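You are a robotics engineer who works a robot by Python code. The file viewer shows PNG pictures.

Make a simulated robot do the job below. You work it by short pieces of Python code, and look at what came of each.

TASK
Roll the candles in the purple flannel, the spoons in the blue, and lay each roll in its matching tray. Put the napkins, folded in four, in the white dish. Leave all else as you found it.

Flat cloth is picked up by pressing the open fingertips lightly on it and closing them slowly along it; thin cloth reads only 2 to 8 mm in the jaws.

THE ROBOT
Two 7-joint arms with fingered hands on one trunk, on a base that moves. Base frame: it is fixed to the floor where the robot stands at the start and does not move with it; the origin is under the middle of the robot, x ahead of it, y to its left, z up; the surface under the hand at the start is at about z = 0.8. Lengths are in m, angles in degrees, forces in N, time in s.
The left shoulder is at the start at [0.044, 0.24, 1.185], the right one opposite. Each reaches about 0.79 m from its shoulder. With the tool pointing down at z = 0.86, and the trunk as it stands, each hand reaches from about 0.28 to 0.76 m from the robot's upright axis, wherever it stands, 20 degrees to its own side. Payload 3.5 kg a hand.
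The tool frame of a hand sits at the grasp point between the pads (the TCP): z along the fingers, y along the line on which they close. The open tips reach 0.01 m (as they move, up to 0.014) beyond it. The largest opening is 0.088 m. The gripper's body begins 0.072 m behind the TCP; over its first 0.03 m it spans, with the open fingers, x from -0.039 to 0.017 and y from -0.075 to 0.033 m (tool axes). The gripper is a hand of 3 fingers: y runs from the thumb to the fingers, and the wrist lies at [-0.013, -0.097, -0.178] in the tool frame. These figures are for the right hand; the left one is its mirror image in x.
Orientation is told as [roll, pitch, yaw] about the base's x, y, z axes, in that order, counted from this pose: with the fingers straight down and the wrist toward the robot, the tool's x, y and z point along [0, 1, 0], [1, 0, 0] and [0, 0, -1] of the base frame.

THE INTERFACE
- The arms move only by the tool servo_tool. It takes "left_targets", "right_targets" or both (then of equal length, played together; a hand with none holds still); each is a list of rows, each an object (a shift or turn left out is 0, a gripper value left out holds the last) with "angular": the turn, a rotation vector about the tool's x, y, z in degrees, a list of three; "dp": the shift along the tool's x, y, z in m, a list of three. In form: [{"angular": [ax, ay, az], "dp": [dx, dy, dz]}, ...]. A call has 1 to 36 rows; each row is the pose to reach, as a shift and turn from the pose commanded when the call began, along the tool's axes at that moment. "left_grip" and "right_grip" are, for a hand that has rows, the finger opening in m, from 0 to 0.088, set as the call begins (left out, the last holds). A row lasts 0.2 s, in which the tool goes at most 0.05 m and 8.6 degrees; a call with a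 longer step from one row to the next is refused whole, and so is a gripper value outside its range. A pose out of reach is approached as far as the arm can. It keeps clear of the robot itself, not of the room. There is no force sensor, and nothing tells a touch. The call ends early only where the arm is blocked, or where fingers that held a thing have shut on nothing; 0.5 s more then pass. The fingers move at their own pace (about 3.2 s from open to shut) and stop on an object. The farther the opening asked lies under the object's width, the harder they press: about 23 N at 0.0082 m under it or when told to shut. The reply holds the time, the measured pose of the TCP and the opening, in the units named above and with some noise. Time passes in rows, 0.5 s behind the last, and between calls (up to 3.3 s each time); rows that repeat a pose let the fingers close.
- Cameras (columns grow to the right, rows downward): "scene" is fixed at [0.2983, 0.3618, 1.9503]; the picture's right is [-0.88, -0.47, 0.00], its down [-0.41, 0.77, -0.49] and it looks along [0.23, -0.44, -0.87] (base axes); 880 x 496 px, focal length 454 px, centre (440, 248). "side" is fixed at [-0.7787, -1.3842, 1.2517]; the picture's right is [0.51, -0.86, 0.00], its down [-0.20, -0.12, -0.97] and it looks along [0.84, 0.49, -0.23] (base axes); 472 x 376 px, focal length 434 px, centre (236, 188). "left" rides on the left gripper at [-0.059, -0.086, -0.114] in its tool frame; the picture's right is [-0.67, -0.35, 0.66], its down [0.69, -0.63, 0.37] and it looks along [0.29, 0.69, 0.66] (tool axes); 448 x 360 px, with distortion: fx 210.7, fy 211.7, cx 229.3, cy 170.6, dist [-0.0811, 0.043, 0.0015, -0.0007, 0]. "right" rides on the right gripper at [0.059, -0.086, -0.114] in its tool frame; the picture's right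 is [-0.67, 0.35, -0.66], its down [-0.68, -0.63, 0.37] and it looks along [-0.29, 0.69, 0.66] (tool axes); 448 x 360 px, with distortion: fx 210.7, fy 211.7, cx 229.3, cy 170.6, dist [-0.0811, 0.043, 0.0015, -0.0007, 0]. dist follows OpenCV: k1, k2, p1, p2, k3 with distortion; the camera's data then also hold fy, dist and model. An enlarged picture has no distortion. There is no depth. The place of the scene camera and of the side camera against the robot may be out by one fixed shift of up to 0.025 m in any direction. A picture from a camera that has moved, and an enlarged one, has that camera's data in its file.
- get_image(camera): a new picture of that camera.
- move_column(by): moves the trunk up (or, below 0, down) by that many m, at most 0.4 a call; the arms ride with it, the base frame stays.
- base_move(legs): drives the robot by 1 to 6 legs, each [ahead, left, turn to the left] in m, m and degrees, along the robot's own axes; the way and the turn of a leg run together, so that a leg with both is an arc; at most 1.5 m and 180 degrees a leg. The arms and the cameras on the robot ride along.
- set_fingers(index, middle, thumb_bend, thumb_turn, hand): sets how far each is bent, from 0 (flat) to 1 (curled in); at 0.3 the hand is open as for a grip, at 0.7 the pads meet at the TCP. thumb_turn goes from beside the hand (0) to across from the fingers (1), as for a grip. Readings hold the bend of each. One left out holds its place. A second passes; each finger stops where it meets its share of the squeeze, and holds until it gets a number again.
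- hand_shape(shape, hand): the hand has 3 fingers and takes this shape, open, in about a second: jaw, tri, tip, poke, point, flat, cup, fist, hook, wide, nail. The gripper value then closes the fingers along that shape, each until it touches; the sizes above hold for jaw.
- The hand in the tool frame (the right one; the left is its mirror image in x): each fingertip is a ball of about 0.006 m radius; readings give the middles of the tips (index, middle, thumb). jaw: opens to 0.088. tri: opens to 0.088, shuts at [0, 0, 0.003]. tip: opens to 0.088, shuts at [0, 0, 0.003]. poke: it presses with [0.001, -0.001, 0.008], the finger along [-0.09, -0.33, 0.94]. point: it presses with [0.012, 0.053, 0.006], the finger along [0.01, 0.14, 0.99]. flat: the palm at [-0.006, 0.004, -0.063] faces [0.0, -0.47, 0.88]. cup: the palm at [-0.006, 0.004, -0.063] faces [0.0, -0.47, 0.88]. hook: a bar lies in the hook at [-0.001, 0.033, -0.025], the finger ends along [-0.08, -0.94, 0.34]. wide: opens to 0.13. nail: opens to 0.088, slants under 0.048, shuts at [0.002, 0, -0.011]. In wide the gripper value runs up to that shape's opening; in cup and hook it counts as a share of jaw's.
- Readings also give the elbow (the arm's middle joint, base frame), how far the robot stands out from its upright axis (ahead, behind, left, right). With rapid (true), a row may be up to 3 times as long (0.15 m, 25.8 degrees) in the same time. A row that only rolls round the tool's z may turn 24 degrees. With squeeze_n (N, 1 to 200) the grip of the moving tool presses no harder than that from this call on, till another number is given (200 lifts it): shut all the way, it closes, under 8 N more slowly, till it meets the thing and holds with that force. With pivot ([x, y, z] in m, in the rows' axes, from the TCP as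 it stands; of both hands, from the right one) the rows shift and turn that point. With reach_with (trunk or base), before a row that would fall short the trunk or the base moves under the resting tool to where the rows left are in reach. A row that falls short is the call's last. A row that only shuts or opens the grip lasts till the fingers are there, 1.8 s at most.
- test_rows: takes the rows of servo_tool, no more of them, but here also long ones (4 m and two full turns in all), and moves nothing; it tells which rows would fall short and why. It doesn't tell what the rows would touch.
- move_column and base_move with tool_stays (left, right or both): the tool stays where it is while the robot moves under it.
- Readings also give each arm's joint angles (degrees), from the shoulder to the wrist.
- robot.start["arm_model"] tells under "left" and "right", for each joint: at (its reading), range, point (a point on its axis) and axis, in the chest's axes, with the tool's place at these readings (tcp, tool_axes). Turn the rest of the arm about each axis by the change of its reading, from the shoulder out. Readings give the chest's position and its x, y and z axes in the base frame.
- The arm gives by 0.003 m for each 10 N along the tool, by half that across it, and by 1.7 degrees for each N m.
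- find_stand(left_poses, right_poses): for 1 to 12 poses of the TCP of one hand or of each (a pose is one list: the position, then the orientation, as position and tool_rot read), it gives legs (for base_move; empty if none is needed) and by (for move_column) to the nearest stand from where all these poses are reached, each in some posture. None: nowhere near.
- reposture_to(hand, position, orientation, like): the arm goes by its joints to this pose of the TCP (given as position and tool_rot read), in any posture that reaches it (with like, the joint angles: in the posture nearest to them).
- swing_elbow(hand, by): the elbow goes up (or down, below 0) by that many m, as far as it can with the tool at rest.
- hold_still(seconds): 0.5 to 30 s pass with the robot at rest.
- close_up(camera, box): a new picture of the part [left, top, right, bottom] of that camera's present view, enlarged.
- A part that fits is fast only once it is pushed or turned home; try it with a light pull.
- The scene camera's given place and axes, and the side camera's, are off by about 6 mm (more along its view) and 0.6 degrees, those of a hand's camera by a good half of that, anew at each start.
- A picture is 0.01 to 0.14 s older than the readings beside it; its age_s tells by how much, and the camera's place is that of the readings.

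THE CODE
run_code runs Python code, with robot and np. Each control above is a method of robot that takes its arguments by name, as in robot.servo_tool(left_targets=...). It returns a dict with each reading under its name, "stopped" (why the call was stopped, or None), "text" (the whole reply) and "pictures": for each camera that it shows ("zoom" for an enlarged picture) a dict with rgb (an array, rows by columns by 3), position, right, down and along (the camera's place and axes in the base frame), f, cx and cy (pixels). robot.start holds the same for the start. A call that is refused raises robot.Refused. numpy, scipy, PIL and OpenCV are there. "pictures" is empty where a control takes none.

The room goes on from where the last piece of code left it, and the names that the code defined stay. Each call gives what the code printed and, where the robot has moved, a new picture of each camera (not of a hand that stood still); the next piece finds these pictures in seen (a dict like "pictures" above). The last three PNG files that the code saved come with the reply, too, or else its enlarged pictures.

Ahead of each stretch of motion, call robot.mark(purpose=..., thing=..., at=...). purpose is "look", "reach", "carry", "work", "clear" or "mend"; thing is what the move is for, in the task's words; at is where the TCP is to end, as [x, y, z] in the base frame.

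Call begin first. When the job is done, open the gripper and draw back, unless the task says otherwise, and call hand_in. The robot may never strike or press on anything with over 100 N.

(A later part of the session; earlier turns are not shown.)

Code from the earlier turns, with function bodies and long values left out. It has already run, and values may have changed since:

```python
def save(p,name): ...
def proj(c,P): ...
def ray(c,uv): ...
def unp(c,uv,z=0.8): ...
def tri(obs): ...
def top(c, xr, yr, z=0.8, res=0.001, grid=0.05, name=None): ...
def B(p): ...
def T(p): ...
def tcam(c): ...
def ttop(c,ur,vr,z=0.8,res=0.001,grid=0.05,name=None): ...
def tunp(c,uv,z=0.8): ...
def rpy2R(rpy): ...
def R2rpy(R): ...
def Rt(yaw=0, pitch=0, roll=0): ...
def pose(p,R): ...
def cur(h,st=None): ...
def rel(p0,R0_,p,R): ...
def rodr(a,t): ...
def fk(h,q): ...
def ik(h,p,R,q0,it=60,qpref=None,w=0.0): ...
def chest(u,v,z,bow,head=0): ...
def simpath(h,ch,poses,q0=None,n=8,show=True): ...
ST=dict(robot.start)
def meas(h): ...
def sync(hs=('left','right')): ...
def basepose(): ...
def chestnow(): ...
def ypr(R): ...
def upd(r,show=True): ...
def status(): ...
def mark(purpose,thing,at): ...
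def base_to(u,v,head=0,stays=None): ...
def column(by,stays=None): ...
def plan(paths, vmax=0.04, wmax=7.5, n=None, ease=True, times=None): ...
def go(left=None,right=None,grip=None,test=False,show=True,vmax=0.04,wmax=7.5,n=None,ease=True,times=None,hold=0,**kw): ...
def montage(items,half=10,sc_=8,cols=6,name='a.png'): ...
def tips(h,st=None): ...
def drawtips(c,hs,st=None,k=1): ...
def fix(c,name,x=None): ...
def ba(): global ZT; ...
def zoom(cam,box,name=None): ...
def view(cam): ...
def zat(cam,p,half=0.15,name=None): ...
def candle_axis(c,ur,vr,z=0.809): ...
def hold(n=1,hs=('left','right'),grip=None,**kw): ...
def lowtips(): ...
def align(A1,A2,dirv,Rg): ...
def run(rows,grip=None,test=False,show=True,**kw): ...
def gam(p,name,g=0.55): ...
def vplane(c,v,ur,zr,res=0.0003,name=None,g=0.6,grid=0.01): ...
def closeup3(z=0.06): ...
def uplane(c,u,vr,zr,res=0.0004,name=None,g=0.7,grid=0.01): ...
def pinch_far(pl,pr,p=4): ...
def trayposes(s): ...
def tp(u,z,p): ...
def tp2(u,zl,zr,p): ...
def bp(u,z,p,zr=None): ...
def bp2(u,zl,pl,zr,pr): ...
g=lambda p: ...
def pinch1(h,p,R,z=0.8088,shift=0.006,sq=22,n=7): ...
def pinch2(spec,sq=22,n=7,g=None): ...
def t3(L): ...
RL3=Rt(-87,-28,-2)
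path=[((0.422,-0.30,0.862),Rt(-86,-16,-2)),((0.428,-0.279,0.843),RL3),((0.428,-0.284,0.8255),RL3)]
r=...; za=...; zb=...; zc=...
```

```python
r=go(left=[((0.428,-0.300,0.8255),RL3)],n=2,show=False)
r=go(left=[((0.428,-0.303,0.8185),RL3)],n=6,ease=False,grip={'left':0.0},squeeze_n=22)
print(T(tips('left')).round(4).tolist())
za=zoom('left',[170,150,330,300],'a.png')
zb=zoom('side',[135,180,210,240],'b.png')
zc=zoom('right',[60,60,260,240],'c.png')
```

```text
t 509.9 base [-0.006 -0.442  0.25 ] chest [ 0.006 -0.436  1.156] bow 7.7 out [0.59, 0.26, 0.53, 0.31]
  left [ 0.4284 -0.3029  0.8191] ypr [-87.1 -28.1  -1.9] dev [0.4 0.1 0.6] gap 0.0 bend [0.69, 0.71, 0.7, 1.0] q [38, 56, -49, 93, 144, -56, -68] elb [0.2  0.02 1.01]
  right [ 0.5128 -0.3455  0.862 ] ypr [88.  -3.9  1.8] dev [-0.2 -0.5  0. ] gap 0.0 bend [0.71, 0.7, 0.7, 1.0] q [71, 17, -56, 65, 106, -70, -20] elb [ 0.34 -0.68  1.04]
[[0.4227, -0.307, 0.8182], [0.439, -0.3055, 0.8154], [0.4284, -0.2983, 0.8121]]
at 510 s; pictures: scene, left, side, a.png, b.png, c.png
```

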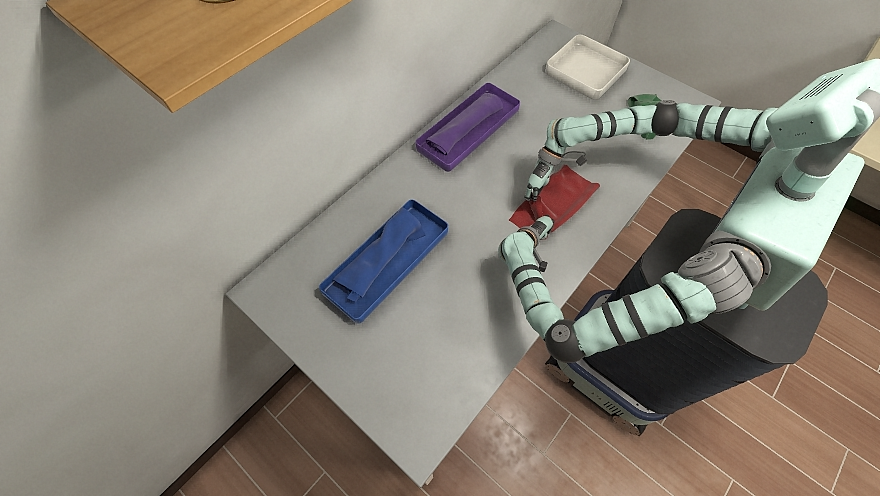

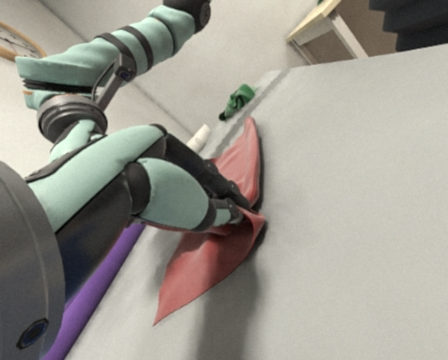

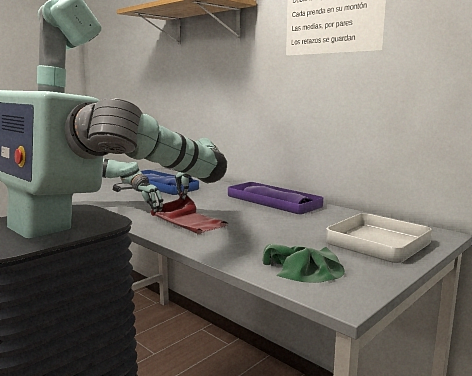

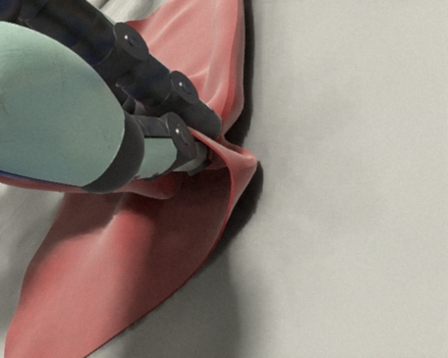

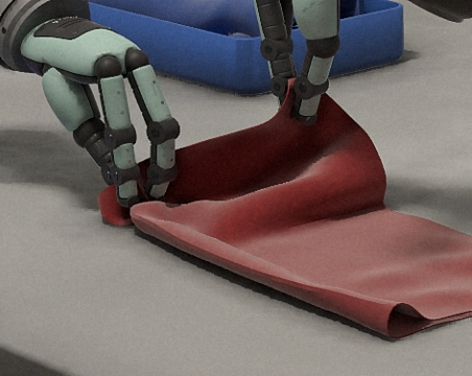

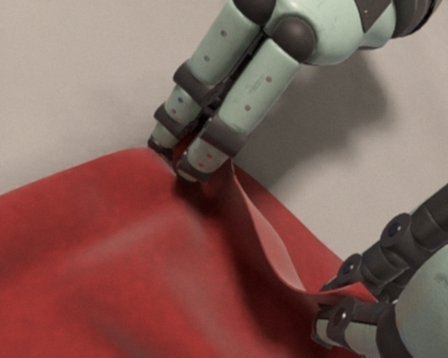

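```python
mark('work','red napkin',(0.513,-0.43,0.90))
pl=[((0.424,-0.312,0.84),Rt(-87,-24,-2)),((0.418,-0.35,0.872),Rt(-87,-17,-2)),((0.416,-0.40,0.895),Rt(-87,-10,-2)),((0.416,-0.44,0.897),Rt(-87,-6,-2))]
pr=[((0.513,-0.347,0.865),Rt(88,-4,2)),((0.513,-0.36,0.878),Rt(88,-5,2)),((0.513,-0.40,0.895),Rt(88,-7,2)),((0.513,-0.44,0.897),Rt(88,-9,2))]
r=go(left=pl,right=pr,test=True,vmax=0.024); print(r['text'][:300])
```

```text
TEST 9 rows: ['every row is in reach']
every row is in reach
left fingertips at the last pose, as now bent (base frame): [[0.303, -0.52, 0.895], [0.318, -0.525, 0.893], [0.31, -0.519, 0.894]]
right fingertips at the last pose, as now bent (base frame): [[0.397, -0.542, 0.894], [0.41, -0.541, 0.894], [0.399, -0.55, 0.893]]
at 510 s; pictures: scene, side
```

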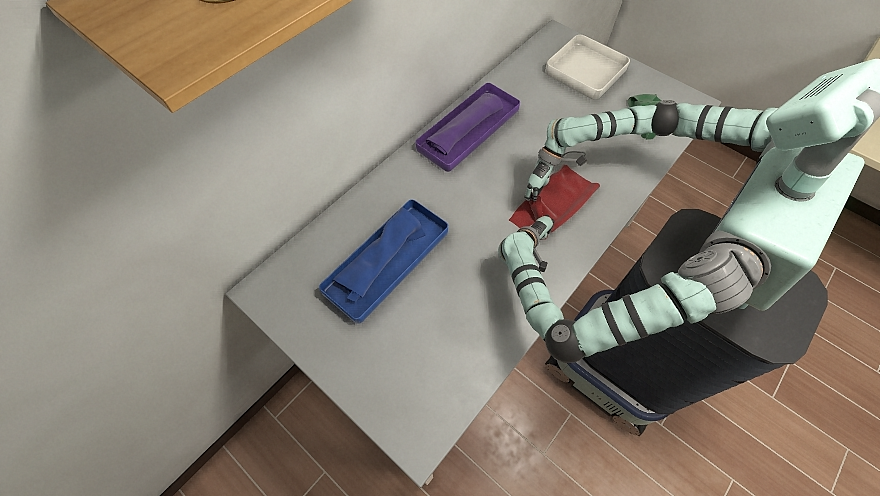

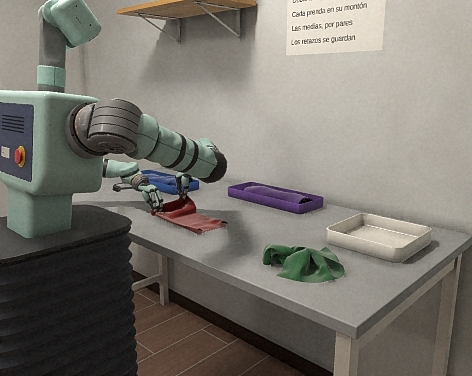

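```python
r=go(left=pl,right=pr,vmax=0.024)
za=zoom('left',[100,80,380,360],'a.png')
zb=zoom('side',[135,160,240,245],'b.png')
zs=zat('scene',(0.47,-0.43,0.80),0.22)
ttop(zs,(0.33,0.6),(-0.64,-0.22),0.801,res=0.0005,grid=0.02,name='c.png')
```

```text
t 512.8 base [-0.006 -0.442  0.25 ] chest [ 0.006 -0.437  1.156] bow 7.7 out [0.59, 0.26, 0.44, 0.4]
  left [ 0.4163 -0.4405  0.8977] ypr [-87.   -6.   -1.8] dev [ 0.3 -0.5  0.7] gap 0.0 bend [0.72, 0.71, 0.7, 1.0] q [75, 48, -74, 107, 104, -48, -6] elb [ 0.32 -0.06  1.11]
  right [ 0.5126 -0.4407  0.8974] ypr [88.2 -9.1  1.9] dev [-0.4 -0.7  0.4] gap 0.0 bend [0.71, 0.71, 0.7, 1.0] q [64, 33, -49, 80, 115, -74, -23] elb [ 0.32 -0.77  1.04]
at 514 s; pictures: scene, right, left, side, a.png, b.png, c.png
```

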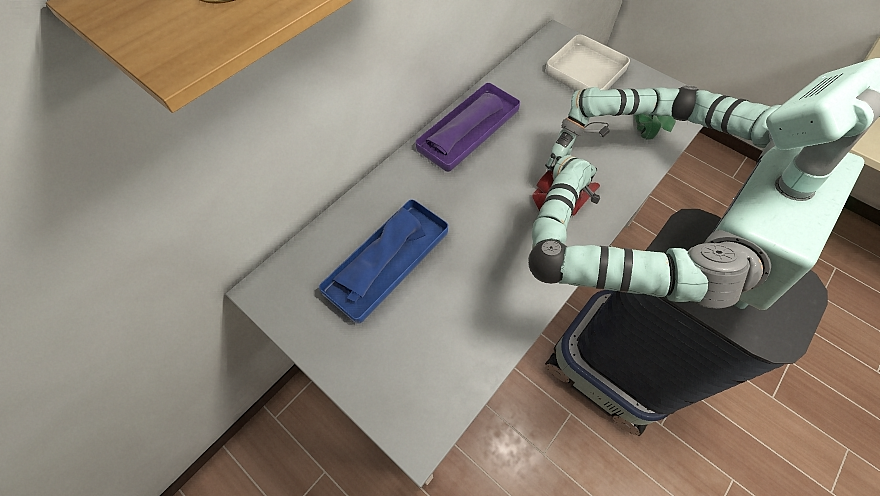

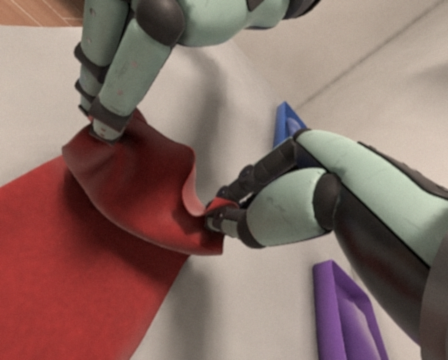

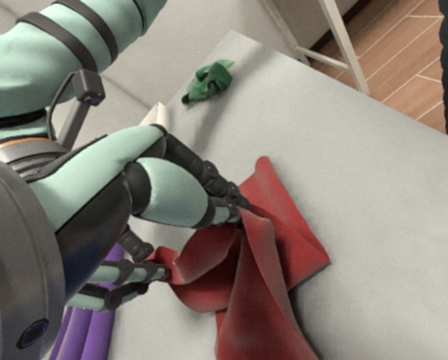

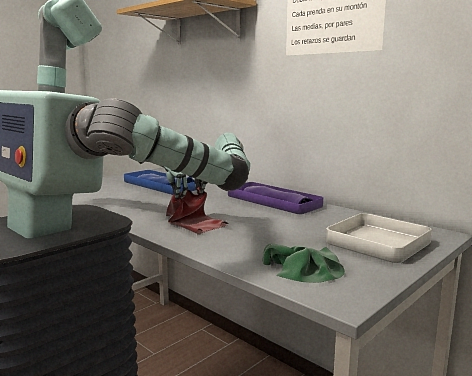

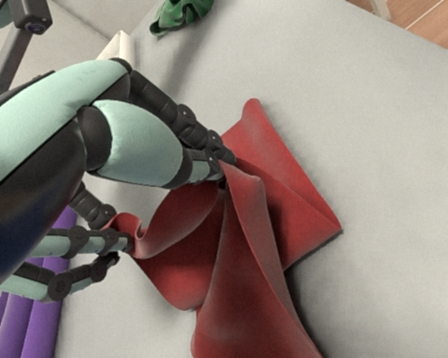

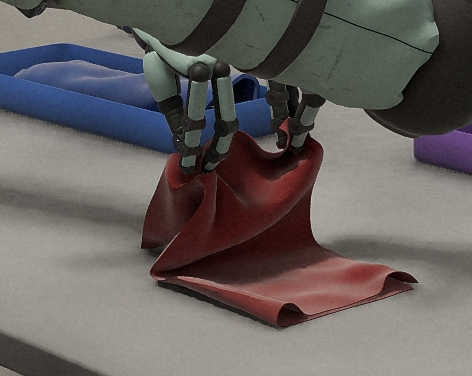

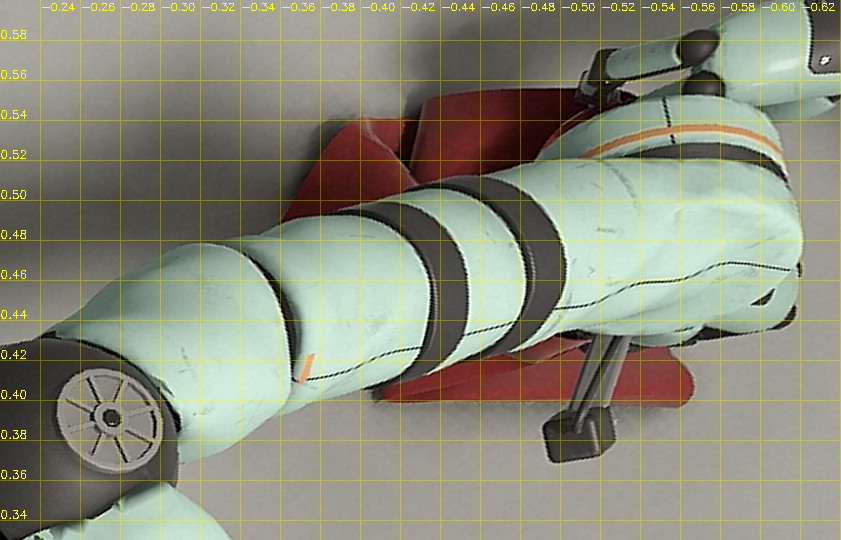

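```python
def onz(c,uv,z=0.801):
    d=ray(c,uv); zb_=z; s=(zb_-c['position'][2])/d[2]; return T(c['position']+s*d).round(4)
print('side near-right',onz(zb,(281,326)),'far-right',onz(zb,(414,289)),'kink',onz(zb,(152,277),0.808))
print('left near-right',onz(za,(252,99),0.81),'kink',onz(za,(342,231),0.806))
print(T(tri([(za,(342,231)),(zb,(151,276))])[0]))
zd=zoom('left',[200,130,340,280],'a.png')
ze=zoom('side',[185,205,235,245],'b.png')
```

```text
side near-right [ 0.4009 -0.5513  0.801 ] far-right [ 0.5218 -0.5634  0.801 ] kink [ 0.3945 -0.4154  0.808 ]
left near-right [ 0.3997 -0.5584  0.81  ] kink [ 0.3972 -0.4064  0.806 ]
[ 0.39833284 -0.40723582  0.80551859]
at 514 s; pictures: a.png, b.png
```

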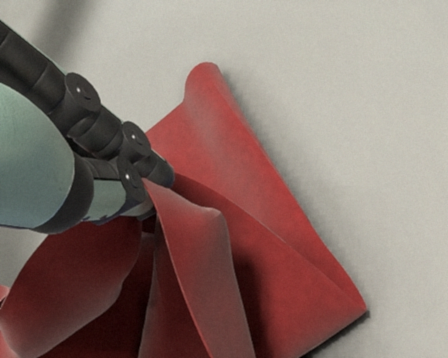

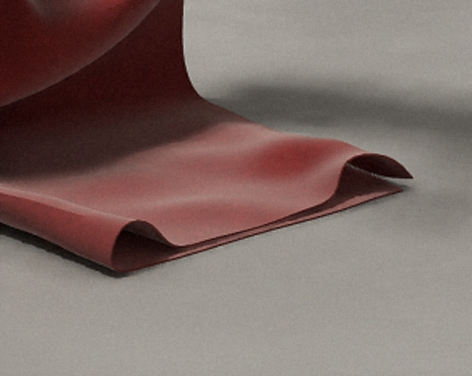

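```python
mark('work','red napkin',(0.508,-0.536,0.824))
pl=[((0.416,-0.485,0.878),Rt(-87,2,-2)),((0.416,-0.518,0.848),Rt(-87,9,-2)),((0.416,-0.531,0.824),Rt(-87,13,-2))]
pr=[((0.512,-0.487,0.878),Rt(88,-14,2)),((0.510,-0.522,0.848),Rt(88,-19,2)),((0.508,-0.536,0.824),Rt(88,-22,2))]
r=go(left=pl,right=pr,test=True,vmax=0.022); print(r['text'][:100])
if 'every row' in r['text']:
    r=go(left=pl,right=pr,vmax=0.022)
    za=zoom('left',[100,80,380,360],'a.png')
    zb=zoom('side',[150,175,250,250],'b.png')
    zc=zoom('right',[40,60,320,320],'c.png')
```

```text
TEST 7 rows: ['every row is in reach']
every row is in reach
left fingertips at the last pose, as now bent (base frame): [[0.283, -0.607, 0
t 516.3 base [-0.006 -0.442  0.25 ] chest [ 0.006 -0.439  1.156] bow 7.7 out [0.59, 0.26, 0.31, 0.46]
  left [ 0.4163 -0.5314  0.8246] ypr [-87.1  12.9  -1.8] dev [ 0.3 -0.4  0.6] gap 0.0 bend [0.72, 0.7, 0.7, 1.0] q [85, 20, -86, 83, 101, -60, 9] elb [ 0.36 -0.21  1.1 ]
  right [ 0.5082 -0.5364  0.8245] ypr [ 88.1 -22.    1.9] dev [ 0.2 -0.4  0.5] gap 0.0 bend [0.71, 0.73, 0.7, 1.0] q [46, 37, -36, 74, 128, -76, -51] elb [ 0.26 -0.81  0.98]
at 516 s; pictures: scene, right, left, side, a.png, b.png, c.png
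```

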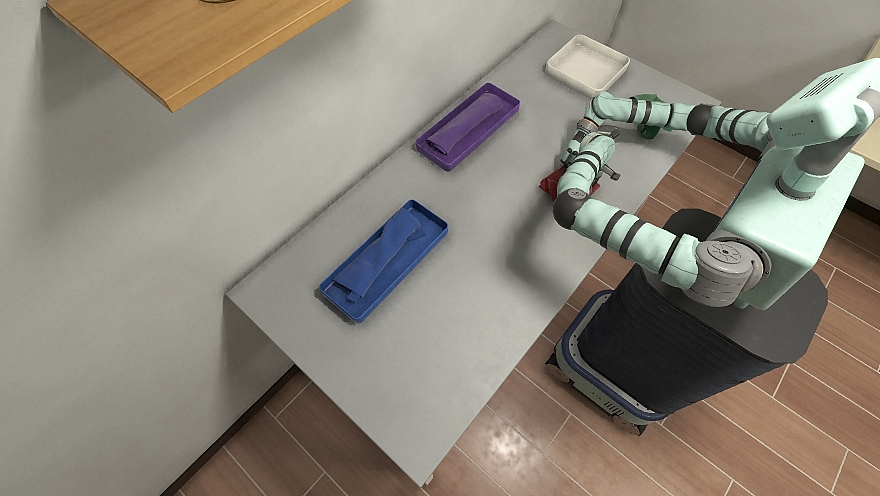

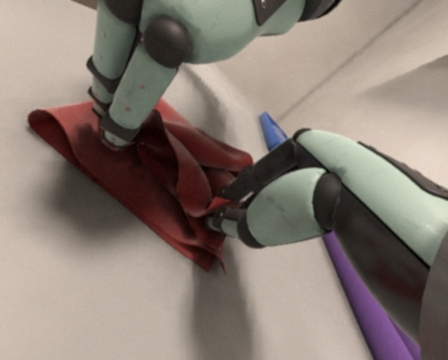

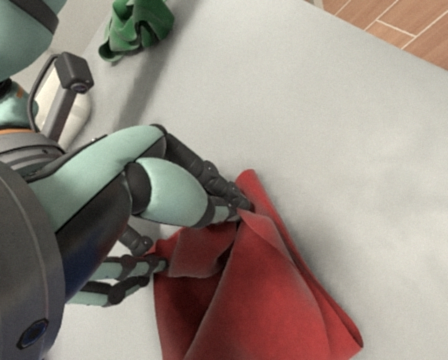

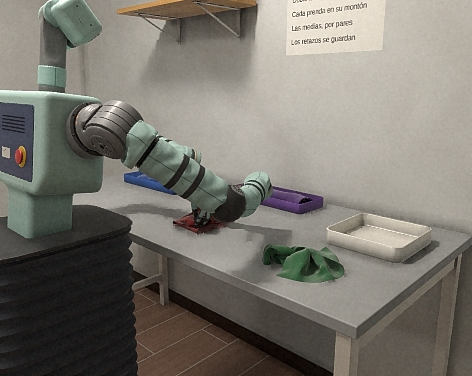

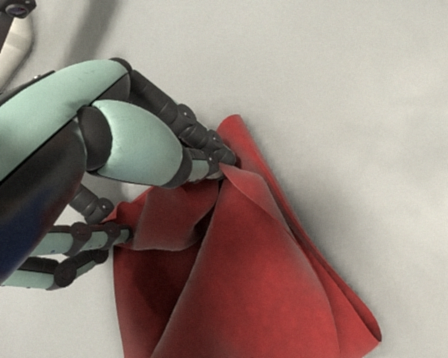

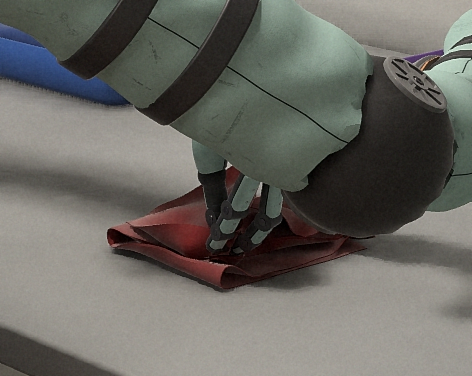

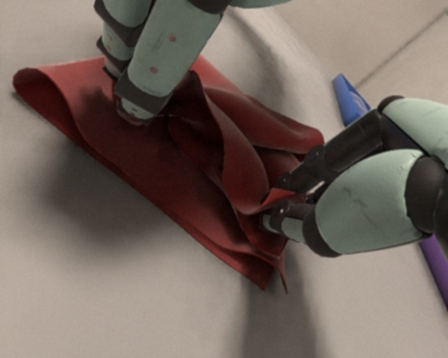

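```python
cl=view('left'); cr=view('right')
za=zoom('left',[130,140,400,360])
gam_=lambda n: None
ttop(za,(0.36,0.58),(-0.60,-0.36),0.82,res=0.0003,grid=0.02,name='a.png')
zc=zoom('right',[10,70,270,290])
ttop(zc,(0.36,0.58),(-0.60,-0.36),0.815,res=0.0003,grid=0.02,name='b.png')
zs=zat('scene',(0.47,-0.47,0.81),0.13,'c.png')
```

```text
at 516 s; pictures: a.png, b.png, c.png
```

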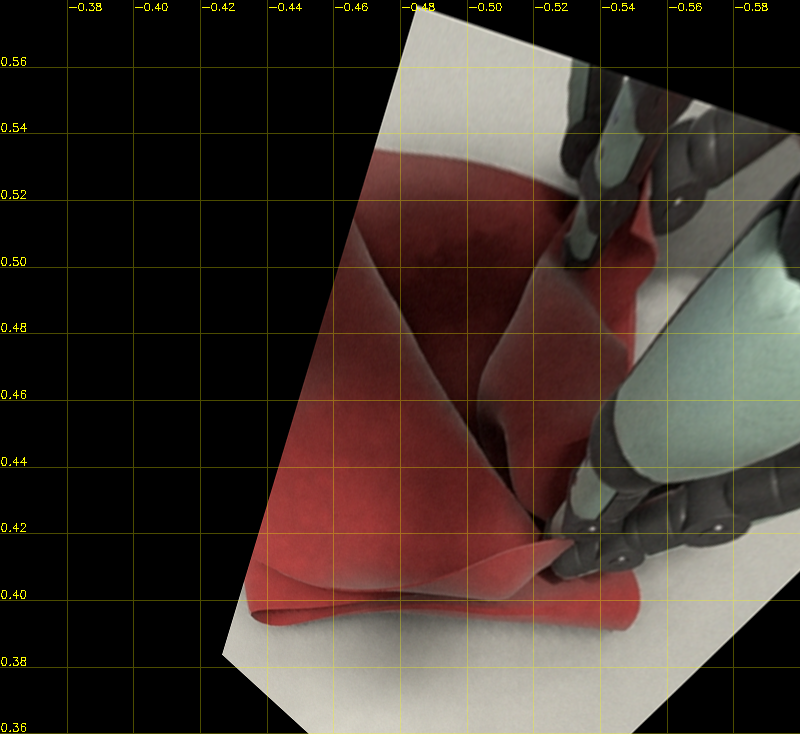

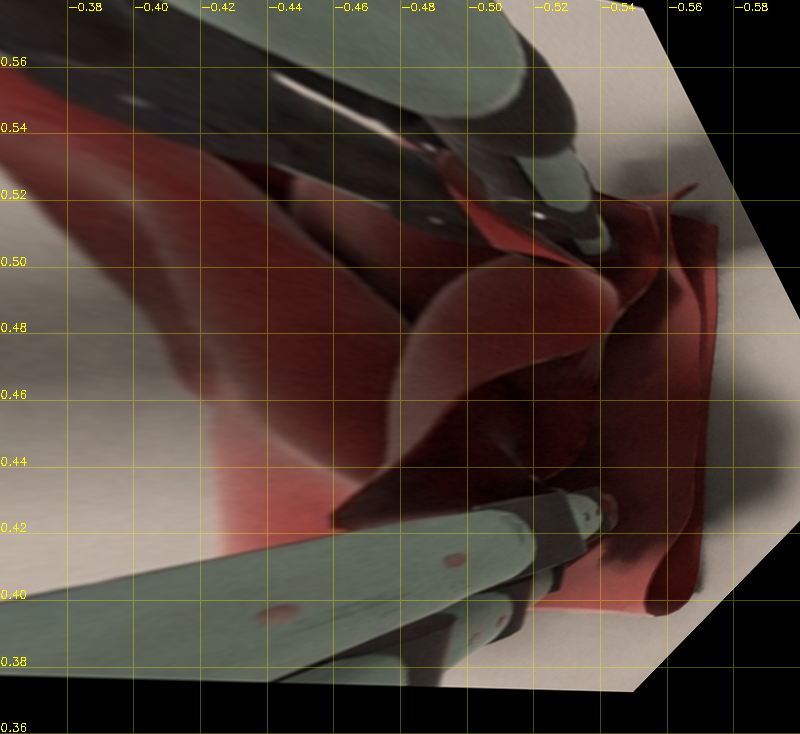

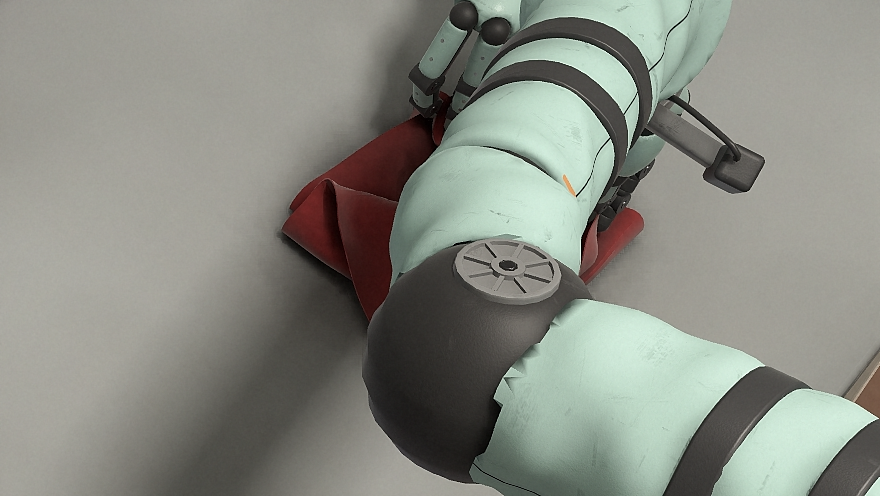

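```python
r=go(left=[((0.398,-0.535,0.83),Rt(-87,16,-2))],right=[((0.512,-0.538,0.828),Rt(88,-24,2))],n=3)
za=zoom('left',[130,140,400,360])
ttop(za,(0.36,0.58),(-0.60,-0.36),0.82,res=0.0003,grid=0.02,name='a.png')
zc=zoom('right',[10,70,270,290]); gam(zc,'b.png',0.7)
zb=zoom('side',[165,195,240,245]); gam(zb,'c.png',0.7)
```

```text
t 517.5 base [-0.006 -0.442  0.25 ] chest [ 0.006 -0.439  1.156] bow 7.7 out [0.59, 0.26, 0.3, 0.45]
  left [ 0.3984 -0.5355  0.8301] ypr [-87.1  15.9  -1.8] dev [ 0.4 -0.5  0.1] gap 0.0 bend [0.72, 0.7, 0.7, 1.0] q [87, 19, -88, 86, 101, -62, 15] elb [ 0.36 -0.22  1.11]
  right [ 0.5111 -0.5386  0.8282] ypr [ 88.  -23.9   2.1] dev [-0.9 -0.6  0.2] gap 0.0 bend [0.71, 0.73, 0.7, 1.0] q [46, 37, -35, 73, 130, -77, -53] elb [ 0.26 -0.81  0.98]
at 517 s; pictures: scene, right, left, side, a.png, b.png, c.png
```

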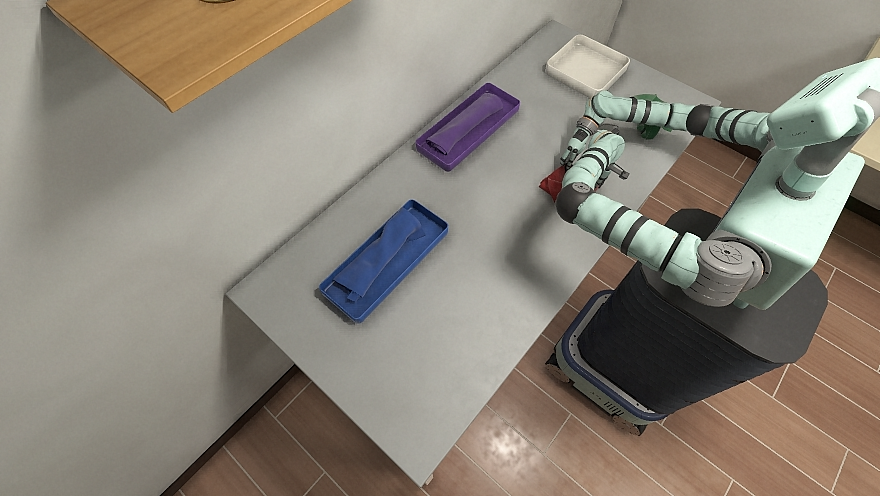

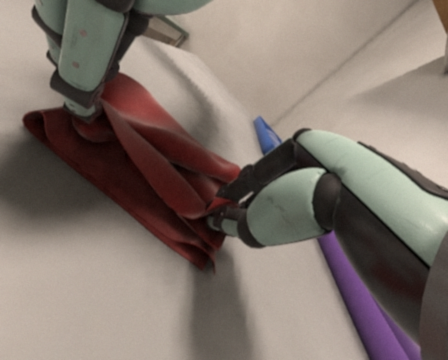

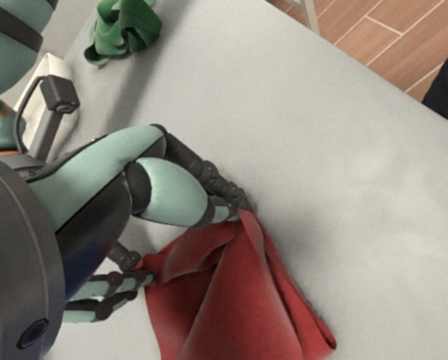

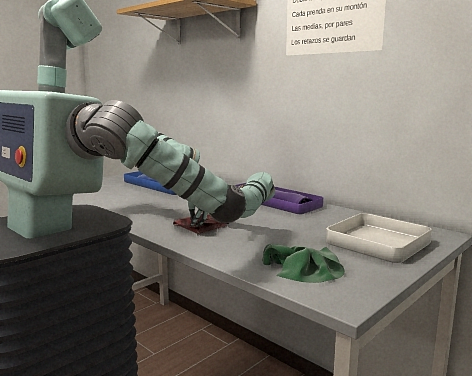

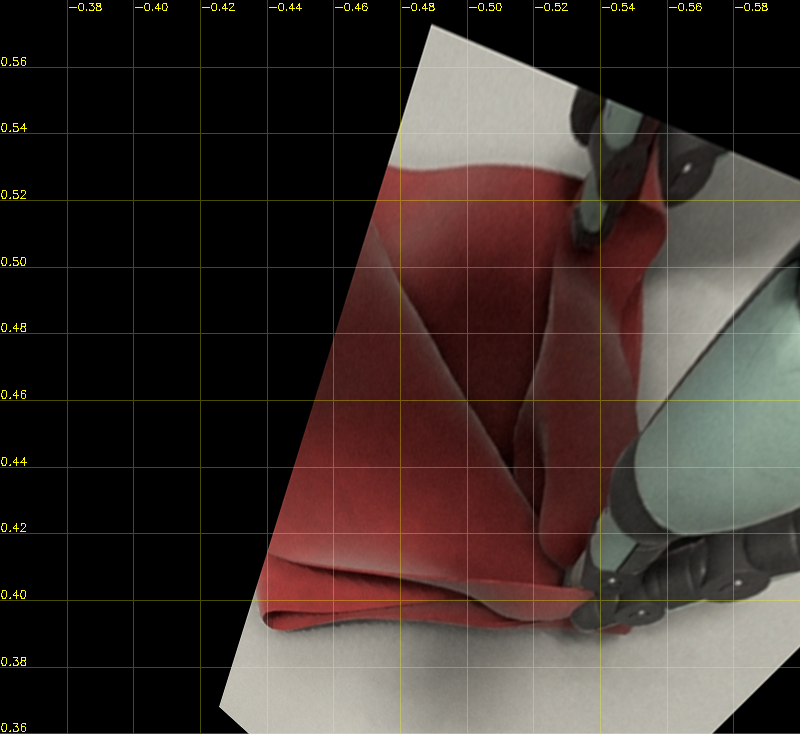

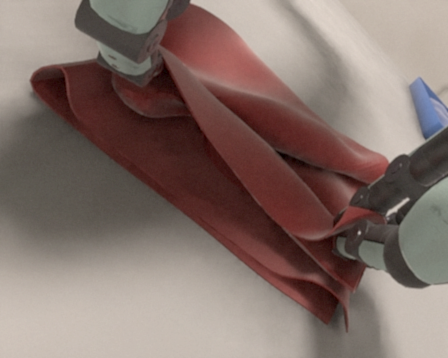

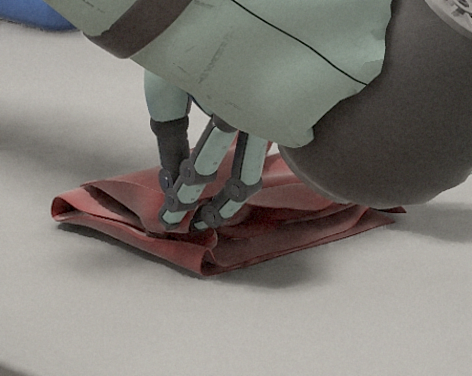

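```python
r=go(left=[((0.398,-0.547,0.828),Rt(-87,18,-2))],right=[((0.512,-0.547,0.826),Rt(88,-25,2))],n=2,show=False)
mark('clear','red napkin',(0.52,-0.58,0.90))
pl=[((0.398,-0.567,0.830),Rt(-87,18,-2)),((0.398,-0.585,0.842),Rt(-87,14,-2)),((0.40,-0.575,0.89),Rt(-80,4,-2))]
pr=[((0.512,-0.567,0.828),Rt(88,-25,2)),((0.512,-0.587,0.84),Rt(88,-24,2)),((0.52,-0.585,0.89),Rt(80,-14,2))]
r=go(left=pl,right=pr,test=True,vmax=0.018); print(r['text'][:100])
if 'every row' in r['text']:
    r=go(left=pl,right=pr,vmax=0.018,grip=0.016)
    za=zoom('left',[130,140,400,360]); gam(za,'a.png',0.7)
    zc=zoom('right',[60,70,320,290]); gam(zc,'b.png',0.7)
    zb=zoom('side',[165,195,240,245]); gam(zb,'c.png',0.7)
```

```text
TEST 7 rows: ['every row is in reach']
every row is in reach
left fingertips at the last pose, as now bent (base frame): [[0.257, -0.648, 0
t 520.3 base [-0.006 -0.442  0.25 ] chest [ 0.006 -0.439  1.156] bow 7.7 out [0.58, 0.26, 0.31, 0.5]
  left [ 0.3997 -0.5757  0.8905] ypr [-79.9   4.1  -2.1] dev [-0.3 -0.7  0.5] gap 0.0178 bend [0.63, 0.62, 0.62, 1.0] q [90, 22, -83, 92, 94, -54, 26] elb [ 0.36 -0.21  1.13]
  right [ 0.5198 -0.5855  0.8908] ypr [ 80.1 -14.1   1.6] dev [-0.2 -0.5  0.8] gap 0.0162 bend [0.63, 0.62, 0.63, 1.0] q [50, 50, -38, 86, 124, -73, -34] elb [ 0.26 -0.86  1.03]
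at 521 s; pictures: scene, right, left, side, a.png, b.png, c.png
```

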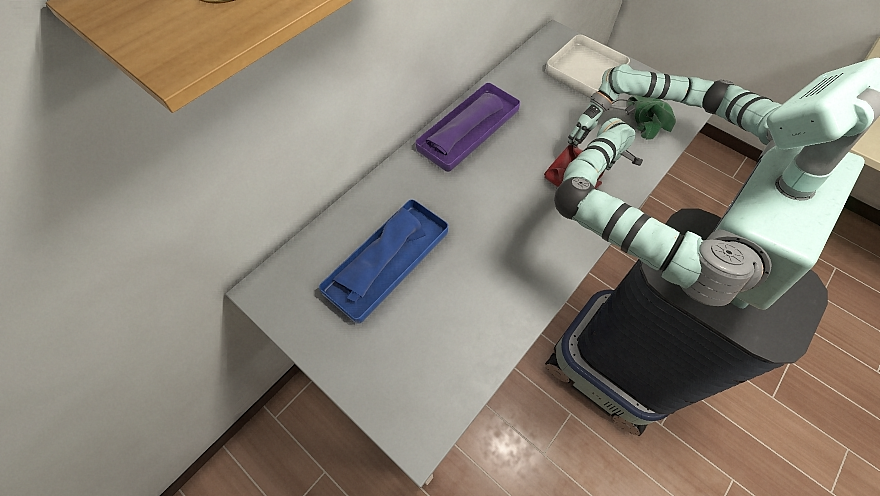

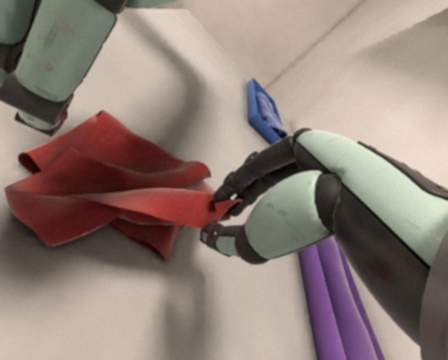

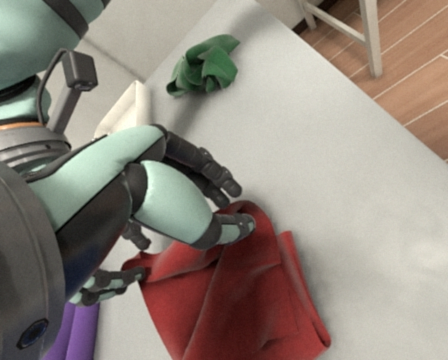

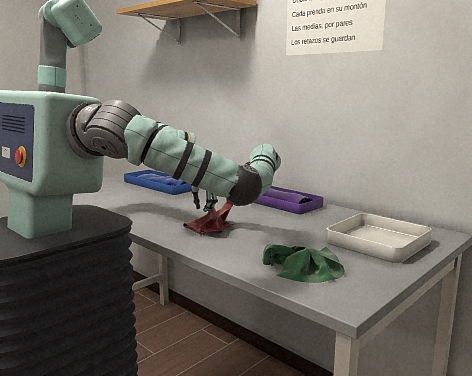

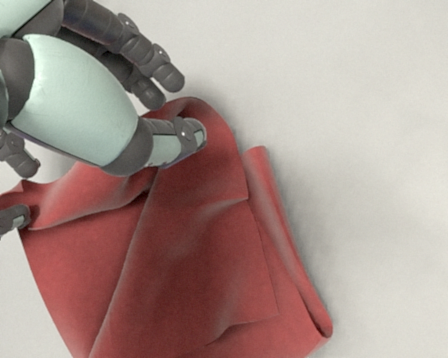

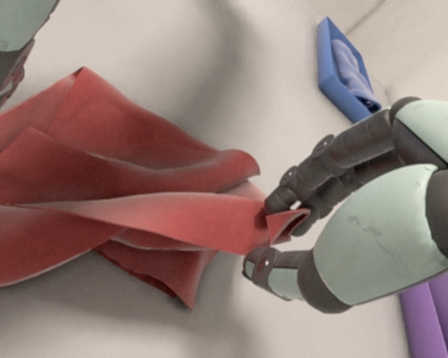

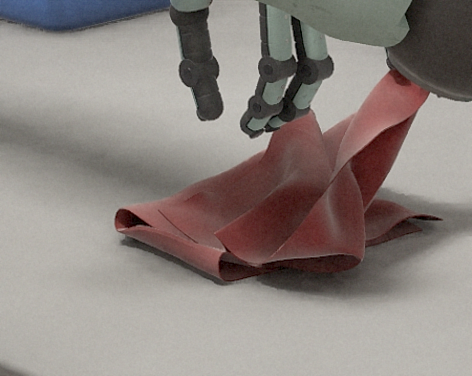

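```python
cl=view('left'); cr=view('right')
za=zoom('left',[110,150,380,360])
ttop(za,(0.36,0.58),(-0.64,-0.38),0.812,res=0.0003,grid=0.02,name='a.png')
zc=zoom('right',[0,90,260,290])
ttop(zc,(0.36,0.58),(-0.64,-0.38),0.812,res=0.0003,grid=0.02,name='b.png')
zd=zoom('right',[180,160,270,250]); gam(zd,'c.png',0.7)
print(T(tips('right')).round(4).tolist())
```

```text
[[0.5167, -0.571, 0.8915], [0.5309, -0.5726, 0.8895], [0.5172, -0.5997, 0.8842]]
at 521 s; pictures: a.png, b.png, c.png
```

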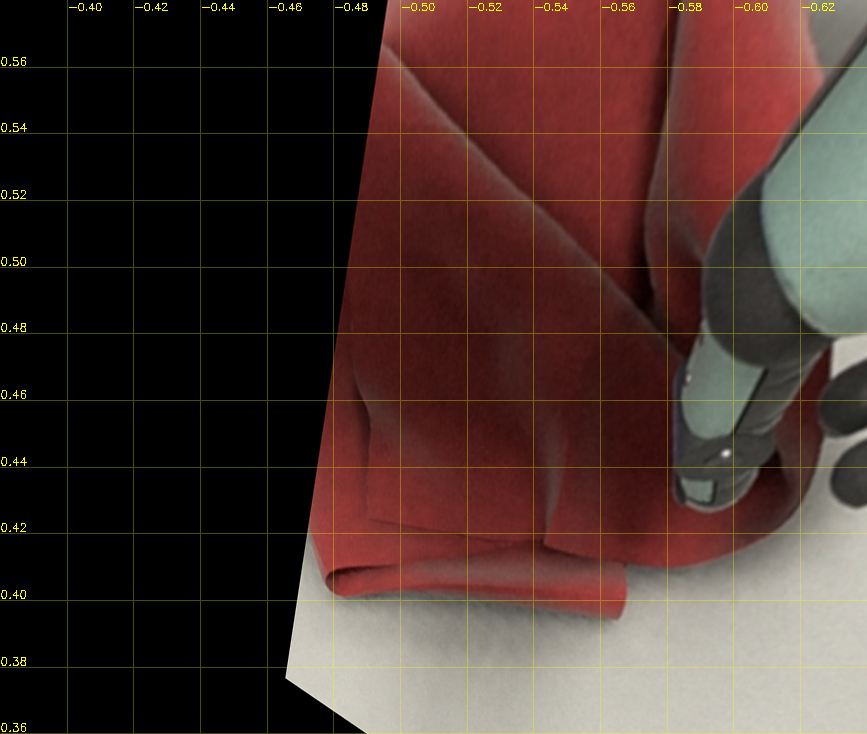

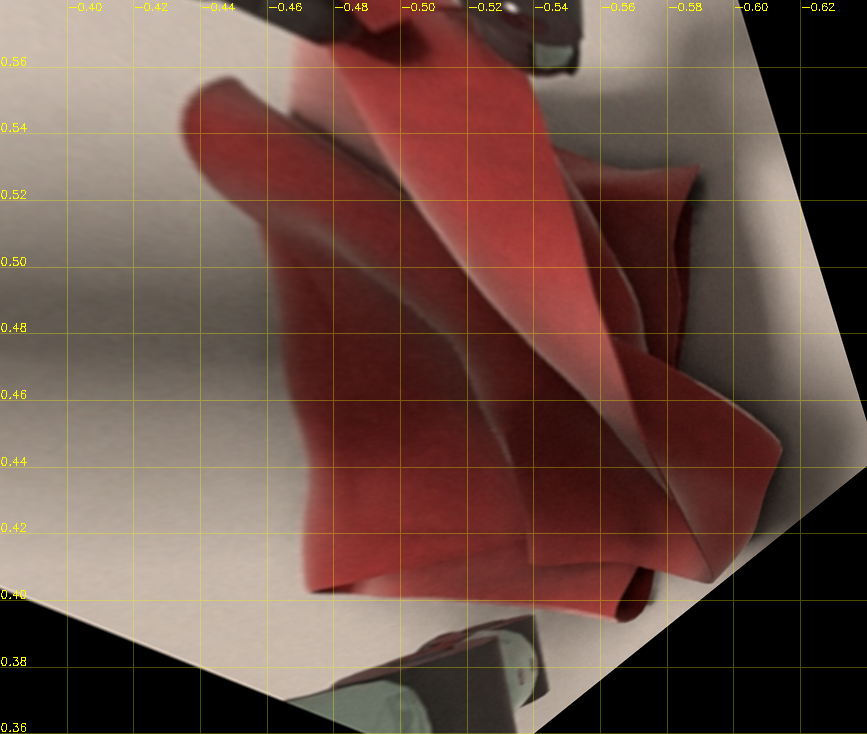

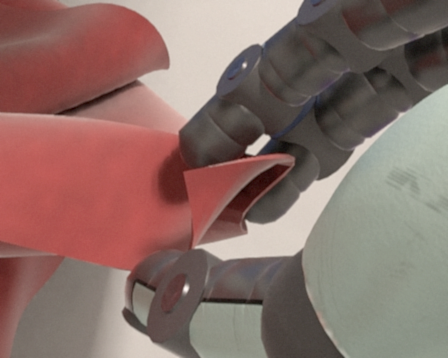

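```python
qL=ST['left_joint angles']; qR=ST['right_joint angles']
print('lateral fold')
ch=chest(-0.06+0.013,-0.438,1.156,7.7)
W=[(-0.36,1.15),(-0.38,1.105),(-0.41,1.078),(-0.457,1.045),(-0.52,0.99),(-0.57,0.938),(-0.52,0.925),(-0.467,0.895),(-0.416,0.82)]
q1=simpath('right',ch,[((0.515,v,z),Rt(58,-15 if z>1.0 else 0,0)) for v,z in W],qR)
q2=simpath('left',ch,[((0.265,v,z),Rt(-62,-15 if z>1.0 else 0,0)) for v,z in W],qL)
print('edge grip')
ch=chest(-0.22+0.013,-0.47,1.156,7.7)
q1=simpath('right',ch,[((0.25,-0.53,0.85),Rt(25,-30,0)),((0.26,-0.53,0.803),Rt(22,-45,0)),((0.36,-0.53,1.14),Rt(25,-25,0))],q1)
q2=simpath('left',ch,[((0.25,-0.415,0.85),Rt(-25,-30,0)),((0.26,-0.415,0.803),Rt(-22,-45,0)),((0.36,-0.415,1.14),Rt(-25,-25,0))],q2)
print('dish')
for hd in (0,-6):
  ch=chest(0.02+0.013,-0.92,1.156,7.7,hd)
  W=[(0.61,1.12,-22),(0.69,1.05,-26),(0.755,0.99,-32),(0.79,0.945,-36),(0.71,0.90,-30),(0.655,0.845,-22)]
  simpath('right',ch,[((u,-1.05,z),Rt(20,p,0)) for u,z,p in W],q1)
  simpath('left',ch,[((u,-0.935,z),Rt(-25,p,0)) for u,z,p in W],q2)
```

```text
lateral fold
right [ 0.515 -0.36   1.15 ] q [ 96.  33. -52.  78. 101. -70.  27.] err 0.000 0.0 worst 0.000 elbow [ 0.31 -0.71  1.19] wrist [ 0.45 -0.49  1.3 ]
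right [ 0.515 -0.38   1.105] q [ 89.  35. -52.  83.  97. -67.  26.] err 0.000 0.0 worst 0.000 elbow [ 0.31 -0.74  1.16] wrist [ 0.45 -0.51  1.25]
right [ 0.515 -0.41   1.078] q [ 84.  39. -52.  88.  96. -65.  23.] err 0.000 0.0 worst 0.000 elbow [ 0.3  -0.77  1.14] wrist [ 0.45 -0.54  1.22]
right [ 0.515 -0.457  1.045] q [ 77.  45. -50.  92.  97. -62.  17.] err 0.000 0.0 worst 0.000 elbow [ 0.28 -0.8   1.12] wrist [ 0.45 -0.58  1.19]
right [ 0.515 -0.52   0.99 ] q [ 77.  48. -55.  87. 106. -73.  14.] err 0.000 0.0 worst 0.000 elbow [ 0.28 -0.81  1.13] wrist [ 0.47 -0.61  1.17]
right [ 0.515 -0.57   0.938] q [ 69.  52. -53.  87. 105. -69.   4.] err 0.000 0.0 worst 0.000 elbow [ 0.25 -0.84  1.1 ] wrist [ 0.47 -0.66  1.12]
right [ 0.515 -0.52   0.925] q [ 71.  45. -56.  85.  99. -67.  10.] err 0.000 0.0 worst 0.000 elbow [ 0.27 -0.81  1.09] wrist [ 0.47 -0.61  1.1 ]
right [ 0.515 -0.467  0.895] q [ 72.  37. -59.  80.  92. -64.  13.] err 0.000 0.0 worst 0.000 elbow [ 0.28 -0.77  1.07] wrist [ 0.47 -0.56  1.07]
right [ 0.515 -0.416  0.82 ] q [ 69.  24. -62.  68.  84. -56.   8.] err 0.000 0.0 worst 0.000 elbow [ 0.28 -0.72  1.04] wrist [ 0.47 -0.5   1.  ]
left [ 0.265 -0.36   1.15 ] q [ 74.  71. -24. 143. 116. -78.  54.] err 0.000 0.0 worst 0.000 elbow [0.2  0.03 1.18] wrist [ 0.21 -0.23  1.3 ]
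left [ 0.265 -0.38   1.105] q [  56.   16.   -3.  143.  141. -163.   95.] err 0.007 1.9 worst 0.007 elbow [ 0.25 -0.17  0.98] wrist [ 0.22 -0.25  1.26]
left [ 0.265 -0.41   1.078] q [  51.    8.  -10.  143.  129. -163.   90.] err 0.006 1.8 worst 0.007 elbow [ 0.23 -0.2   0.95] wrist [ 0.22 -0.28  1.23]
left [ 0.265 -0.457  1.045] q [  41.   -5.  -19.  142.  107. -163.   77.] err 0.000 0.0 worst 0.006 elbow [ 0.18 -0.26  0.91] wrist [ 0.21 -0.33  1.19]
left [ 0.265 -0.52   0.99 ] q [  43.  -11.  -32.  125.   95. -163.   77.] err 0.000 0.0 worst 0.000 elbow [ 0.17 -0.3   0.92] wrist [ 0.23 -0.43  1.17]
left [ 0.265 -0.57   0.938] q [  36.  -14.  -40.  115.   63. -134.   51.] err 0.000 0.0 worst 0.000 elbow [ 0.14 -0.31  0.91] wrist [ 0.23 -0.48  1.12]
left [ 0.265 -0.52   0.925] q [  31.   -8.  -37.  124.   68. -137.   49.] err 0.000 0.0 worst 0.000 elbow [ 0.12 -0.27  0.89] wrist [ 0.23 -0.43  1.1 ]
left [ 0.265 -0.467  0.895] q [  24.    0.  -34.  130.   69. -132.   41.] err 0.000 0.0 worst 0.000 elbow [ 0.1  -0.22  0.87] wrist [ 0.23 -0.38  1.07]
left [ 0.265 -0.416  0.82 ] q [  12.   10.  -31.  128.   60. -110.   19.] err 0.000 0.0 worst 0.000 elbow [ 0.04 -0.16  0.86] wrist [ 0.23 -0.32  1.  ]
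edge grip
right [ 0.25 -0.53  0.85] q [ 26.  36. -46. 121.   8. -60.  67.] err 0.000 0.0 worst 0.000 elbow [-0.04 -0.86  0.92] wrist [ 0.1  -0.61  0.96]
right [ 0.26  -0.53   0.803] q [ 13.  26. -42. 107. -38. -33.  78.] err 0.000 0.0 worst 0.000 elbow [-0.11 -0.82  0.88] wrist [ 0.08 -0.61  0.86]
right [ 0.36 -0.53  1.14] q [ 71.  39. -29. 108.  69. -95.  65.] err 0.000 0.0 worst 0.000 elbow [ 0.12 -0.82  1.09] wrist [ 0.22 -0.61  1.26]
left [ 0.25  -0.415  0.85 ] q [  6.   2. -19. 120.  21. -59.  12.] err 0.000 0.0 worst 0.000 elbow [-0.15 -0.23  0.85] wrist [ 0.1  -0.33  0.96]
left [ 0.26  -0.415  0.803] q [ -0.   3. -21. 106.   6. -18.   3.] err 0.000 0.0 worst 0.000 elbow [-0.18 -0.22  0.85] wrist [ 0.08 -0.33  0.86]
left [ 0.36  -0.415  1.14 ] q [  64.   -8.   10.  107.   47. -123.   35.] err 0.000 0.0 worst 0.000 elbow [ 0.09 -0.32  1.  ] wrist [ 0.22 -0.33  1.26]
dish
right [ 0.61 -1.05  1.12] q [ 66.  46. -25. 109.  72. -94.  63.] err 0.000 0.0 worst 0.000 elbow [ 0.34 -1.31  1.08] wrist [ 0.47 -1.12  1.25]
right [ 0.69 -1.05  1.05] q [ 61.  38. -27.  91.  55. -71.  45.] err 0.000 0.0 worst 0.000 elbow [ 0.34 -1.28  1.04] wrist [ 0.54 -1.12  1.17]
right [ 0.755 -1.05   0.99 ] q [ 61.  32. -30.  72.  45. -45.  31.] err 0.000 0.0 worst 0.000 elbow [ 0.34 -1.25  1.03] wrist [ 0.59 -1.12  1.09]
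right [ 0.79  -1.05   0.945] q [ 64.  27. -34.  54.  43. -26.  20.] err 0.000 0.0 worst 0.000 elbow [ 0.35 -1.23  1.03] wrist [ 0.62 -1.12  1.03]
right [ 0.71 -1.05  0.9 ] q [ 48.  29. -28.  79.  35. -43.  32.] err 0.000 0.0 worst 0.000 elbow [ 0.3  -1.26  0.97] wrist [ 0.55 -1.12  1.01]
right [ 0.655 -1.05   0.845] q [ 41.  29. -30.  87.  35. -52.  37.] err 0.000 0.0 worst 0.000 elbow [ 0.27 -1.27  0.94] wrist [ 0.51 -1.12  0.97]
left [ 0.61  -0.935  1.12 ] q [  66.  -10.    2.   98.   38. -114.   37.] err 0.000 0.0 worst 0.000 elbow [ 0.33 -0.79  1.01] wrist [ 0.47 -0.86  1.25]
left [ 0.69  -0.935  1.05 ] q [ 63.  -2.  -4.  80.  32. -81.  26.] err 0.000 0.0 worst 0.000 elbow [ 0.34 -0.75  1.  ] wrist [ 0.55 -0.85  1.17]
left [ 0.755 -0.935  0.99 ] q [ 66.   2.  -7.  58.  27. -49.  14.] err 0.000 0.0 worst 0.000 elbow [ 0.35 -0.74  1.01] wrist [ 0.6  -0.85  1.09]
left [ 0.79  -0.935  0.945] q [ 72.   3. -12.  35.  31. -24.   1.] err 0.000 0.0 worst 0.000 elbow [ 0.36 -0.74  1.04] wrist [ 0.63 -0.85  1.03]
left [ 0.71  -0.935  0.9  ] q [ 52.  -2. -10.  66.  21. -46.  13.] err 0.000 0.0 worst 0.000 elbow [ 0.3  -0.73  0.95] wrist [ 0.56 -0.85  1.01]
left [ 0.655 -0.935  0.845] q [ 42.  -5. -11.  75.  20. -56.  16.] err 0.000 0.0 worst 0.000 elbow [ 0.26 -0.74  0.92] wrist [ 0.52 -0.86  0.97]
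right [ 0.61 -1.05  1.12] q [ 70.  39. -29. 102.  70. -91.  59.] err 0.000 0.0 worst 0.000 elbow [ 0.32 -1.3   1.09] wrist [ 0.47 -1.12  1.25]
right [ 0.69 -1.05  1.05] q [ 67.  31. -31.  84.  55. -67.  41.] err 0.000 0.0 worst 0.000 elbow [ 0.33 -1.27  1.05] wrist [ 0.54 -1.12  1.17]
right [ 0.755 -1.05   0.99 ] q [ 68.  24. -34.  61.  47. -40.  25.] err 0.000 0.0 worst 0.000 elbow [ 0.33 -1.24  1.04] wrist [ 0.59 -1.12  1.09]
right [ 0.79  -1.05   0.945] q [ 73.  19. -41.  39.  57. -18.   6.] err 0.000 0.0 worst 0.000 elbow [ 0.35 -1.2   1.06] wrist [ 0.62 -1.12  1.03]
right [ 0.71 -1.05  0.9 ] q [ 55.  22. -32.  70.  37. -39.  27.] err 0.000 0.0 worst 0.000 elbow [ 0.29 -1.24  0.98] wrist [ 0.55 -1.12  1.01]
right [ 0.655 -1.05   0.845] q [ 47.  23. -33.  79.  36. -49.  32.] err 0.000 0.0 worst 0.000 elbow [ 0.26 -1.25  0.95] wrist [ 0.51 -1.12  0.97]
left [ 0.61  -0.935  1.12 ] q [  64.   -8.    6.  104.   39. -120.   39.] err 0.000 0.0 worst 0.000 elbow [ 0.34 -0.81  1.  ] wrist [ 0.47 -0.86  1.25]
left [ 0.69  -0.935  1.05 ] q [ 59.   1.   0.  88.  32. -87.  27.] err 0.000 0.0 worst 0.000 elbow [ 0.35 -0.76  0.98] wrist [ 0.55 -0.85  1.17]
left [ 0.755 -0.935  0.99 ] q [ 59.   6.  -3.  69.  27. -56.  16.] err 0.000 0.0 worst 0.000 elbow [ 0.36 -0.74  0.99] wrist [ 0.6  -0.85  1.09]
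left [ 0.79  -0.935  0.945] q [ 62.   7.  -6.  52.  26. -34.   7.] err 0.000 0.0 worst 0.000 elbow [ 0.37 -0.74  1.  ] wrist [ 0.63 -0.85  1.03]
left [ 0.71  -0.935  0.9  ] q [ 46.   2.  -6.  75.  22. -51.  15.] err 0.000 0.0 worst 0.000 elbow [ 0.31 -0.73  0.93] wrist [ 0.56 -0.85  1.01]
left [ 0.655 -0.935  0.845] q [ 37.  -1.  -8.  83.  20. -60.  17.] err 0.000 0.0 worst 0.000 elbow [ 0.27 -0.74  0.9 ] wrist [ 0.52 -0.86  0.97]
at 521 s; pictures: none, as the robot has not moved
```

```python
mark('mend','red napkin',(0.528,-0.615,0.832))
r=go(right=[((0.525,-0.605,0.865),Rt(75,-18,2)),((0.528,-0.615,0.832),Rt(72,-22,2))],vmax=0.022,show=False)
r=robot.set_fingers(index=0.38,middle=0.62,thumb_bend=0.5,hand='right'); upd(r,True)
print(T(tips('right')).round(4).tolist())
zc=zoom('right',[120,120,320,290]); gam(zc,'b.png',0.7)
zb=zoom('side',[175,195,250,245]); gam(zb,'c.png',0.7)
```

```text
t 523.2 base [-0.006 -0.442  0.25 ] chest [ 0.006 -0.439  1.156] bow 7.7 out [0.56, 0.26, 0.31, 0.5]
  left [ 0.4    -0.5754  0.89  ] ypr [-80.    4.1  -2. ] dev [-0.  -0.4  0. ] gap 0.0178 bend [0.63, 0.62, 0.62, 1.0] q [90, 22, -84, 92, 94, -54, 26] elb [ 0.36 -0.21  1.13]
  right [ 0.5279 -0.6156  0.8321] ypr [ 72. -22.   2.] dev [-0.1 -0.6  0.1] gap 0.0536 bend [0.39, 0.62, 0.51, 1.0] q [39, 46, -31, 80, 125, -66, -48] elb [ 0.22 -0.86  0.98]
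[[0.5346, -0.5768, 0.8437], [0.541, -0.6035, 0.8335], [0.5221, -0.64, 0.8189]]
at 523 s; pictures: scene, right, side, b.png, c.png
```

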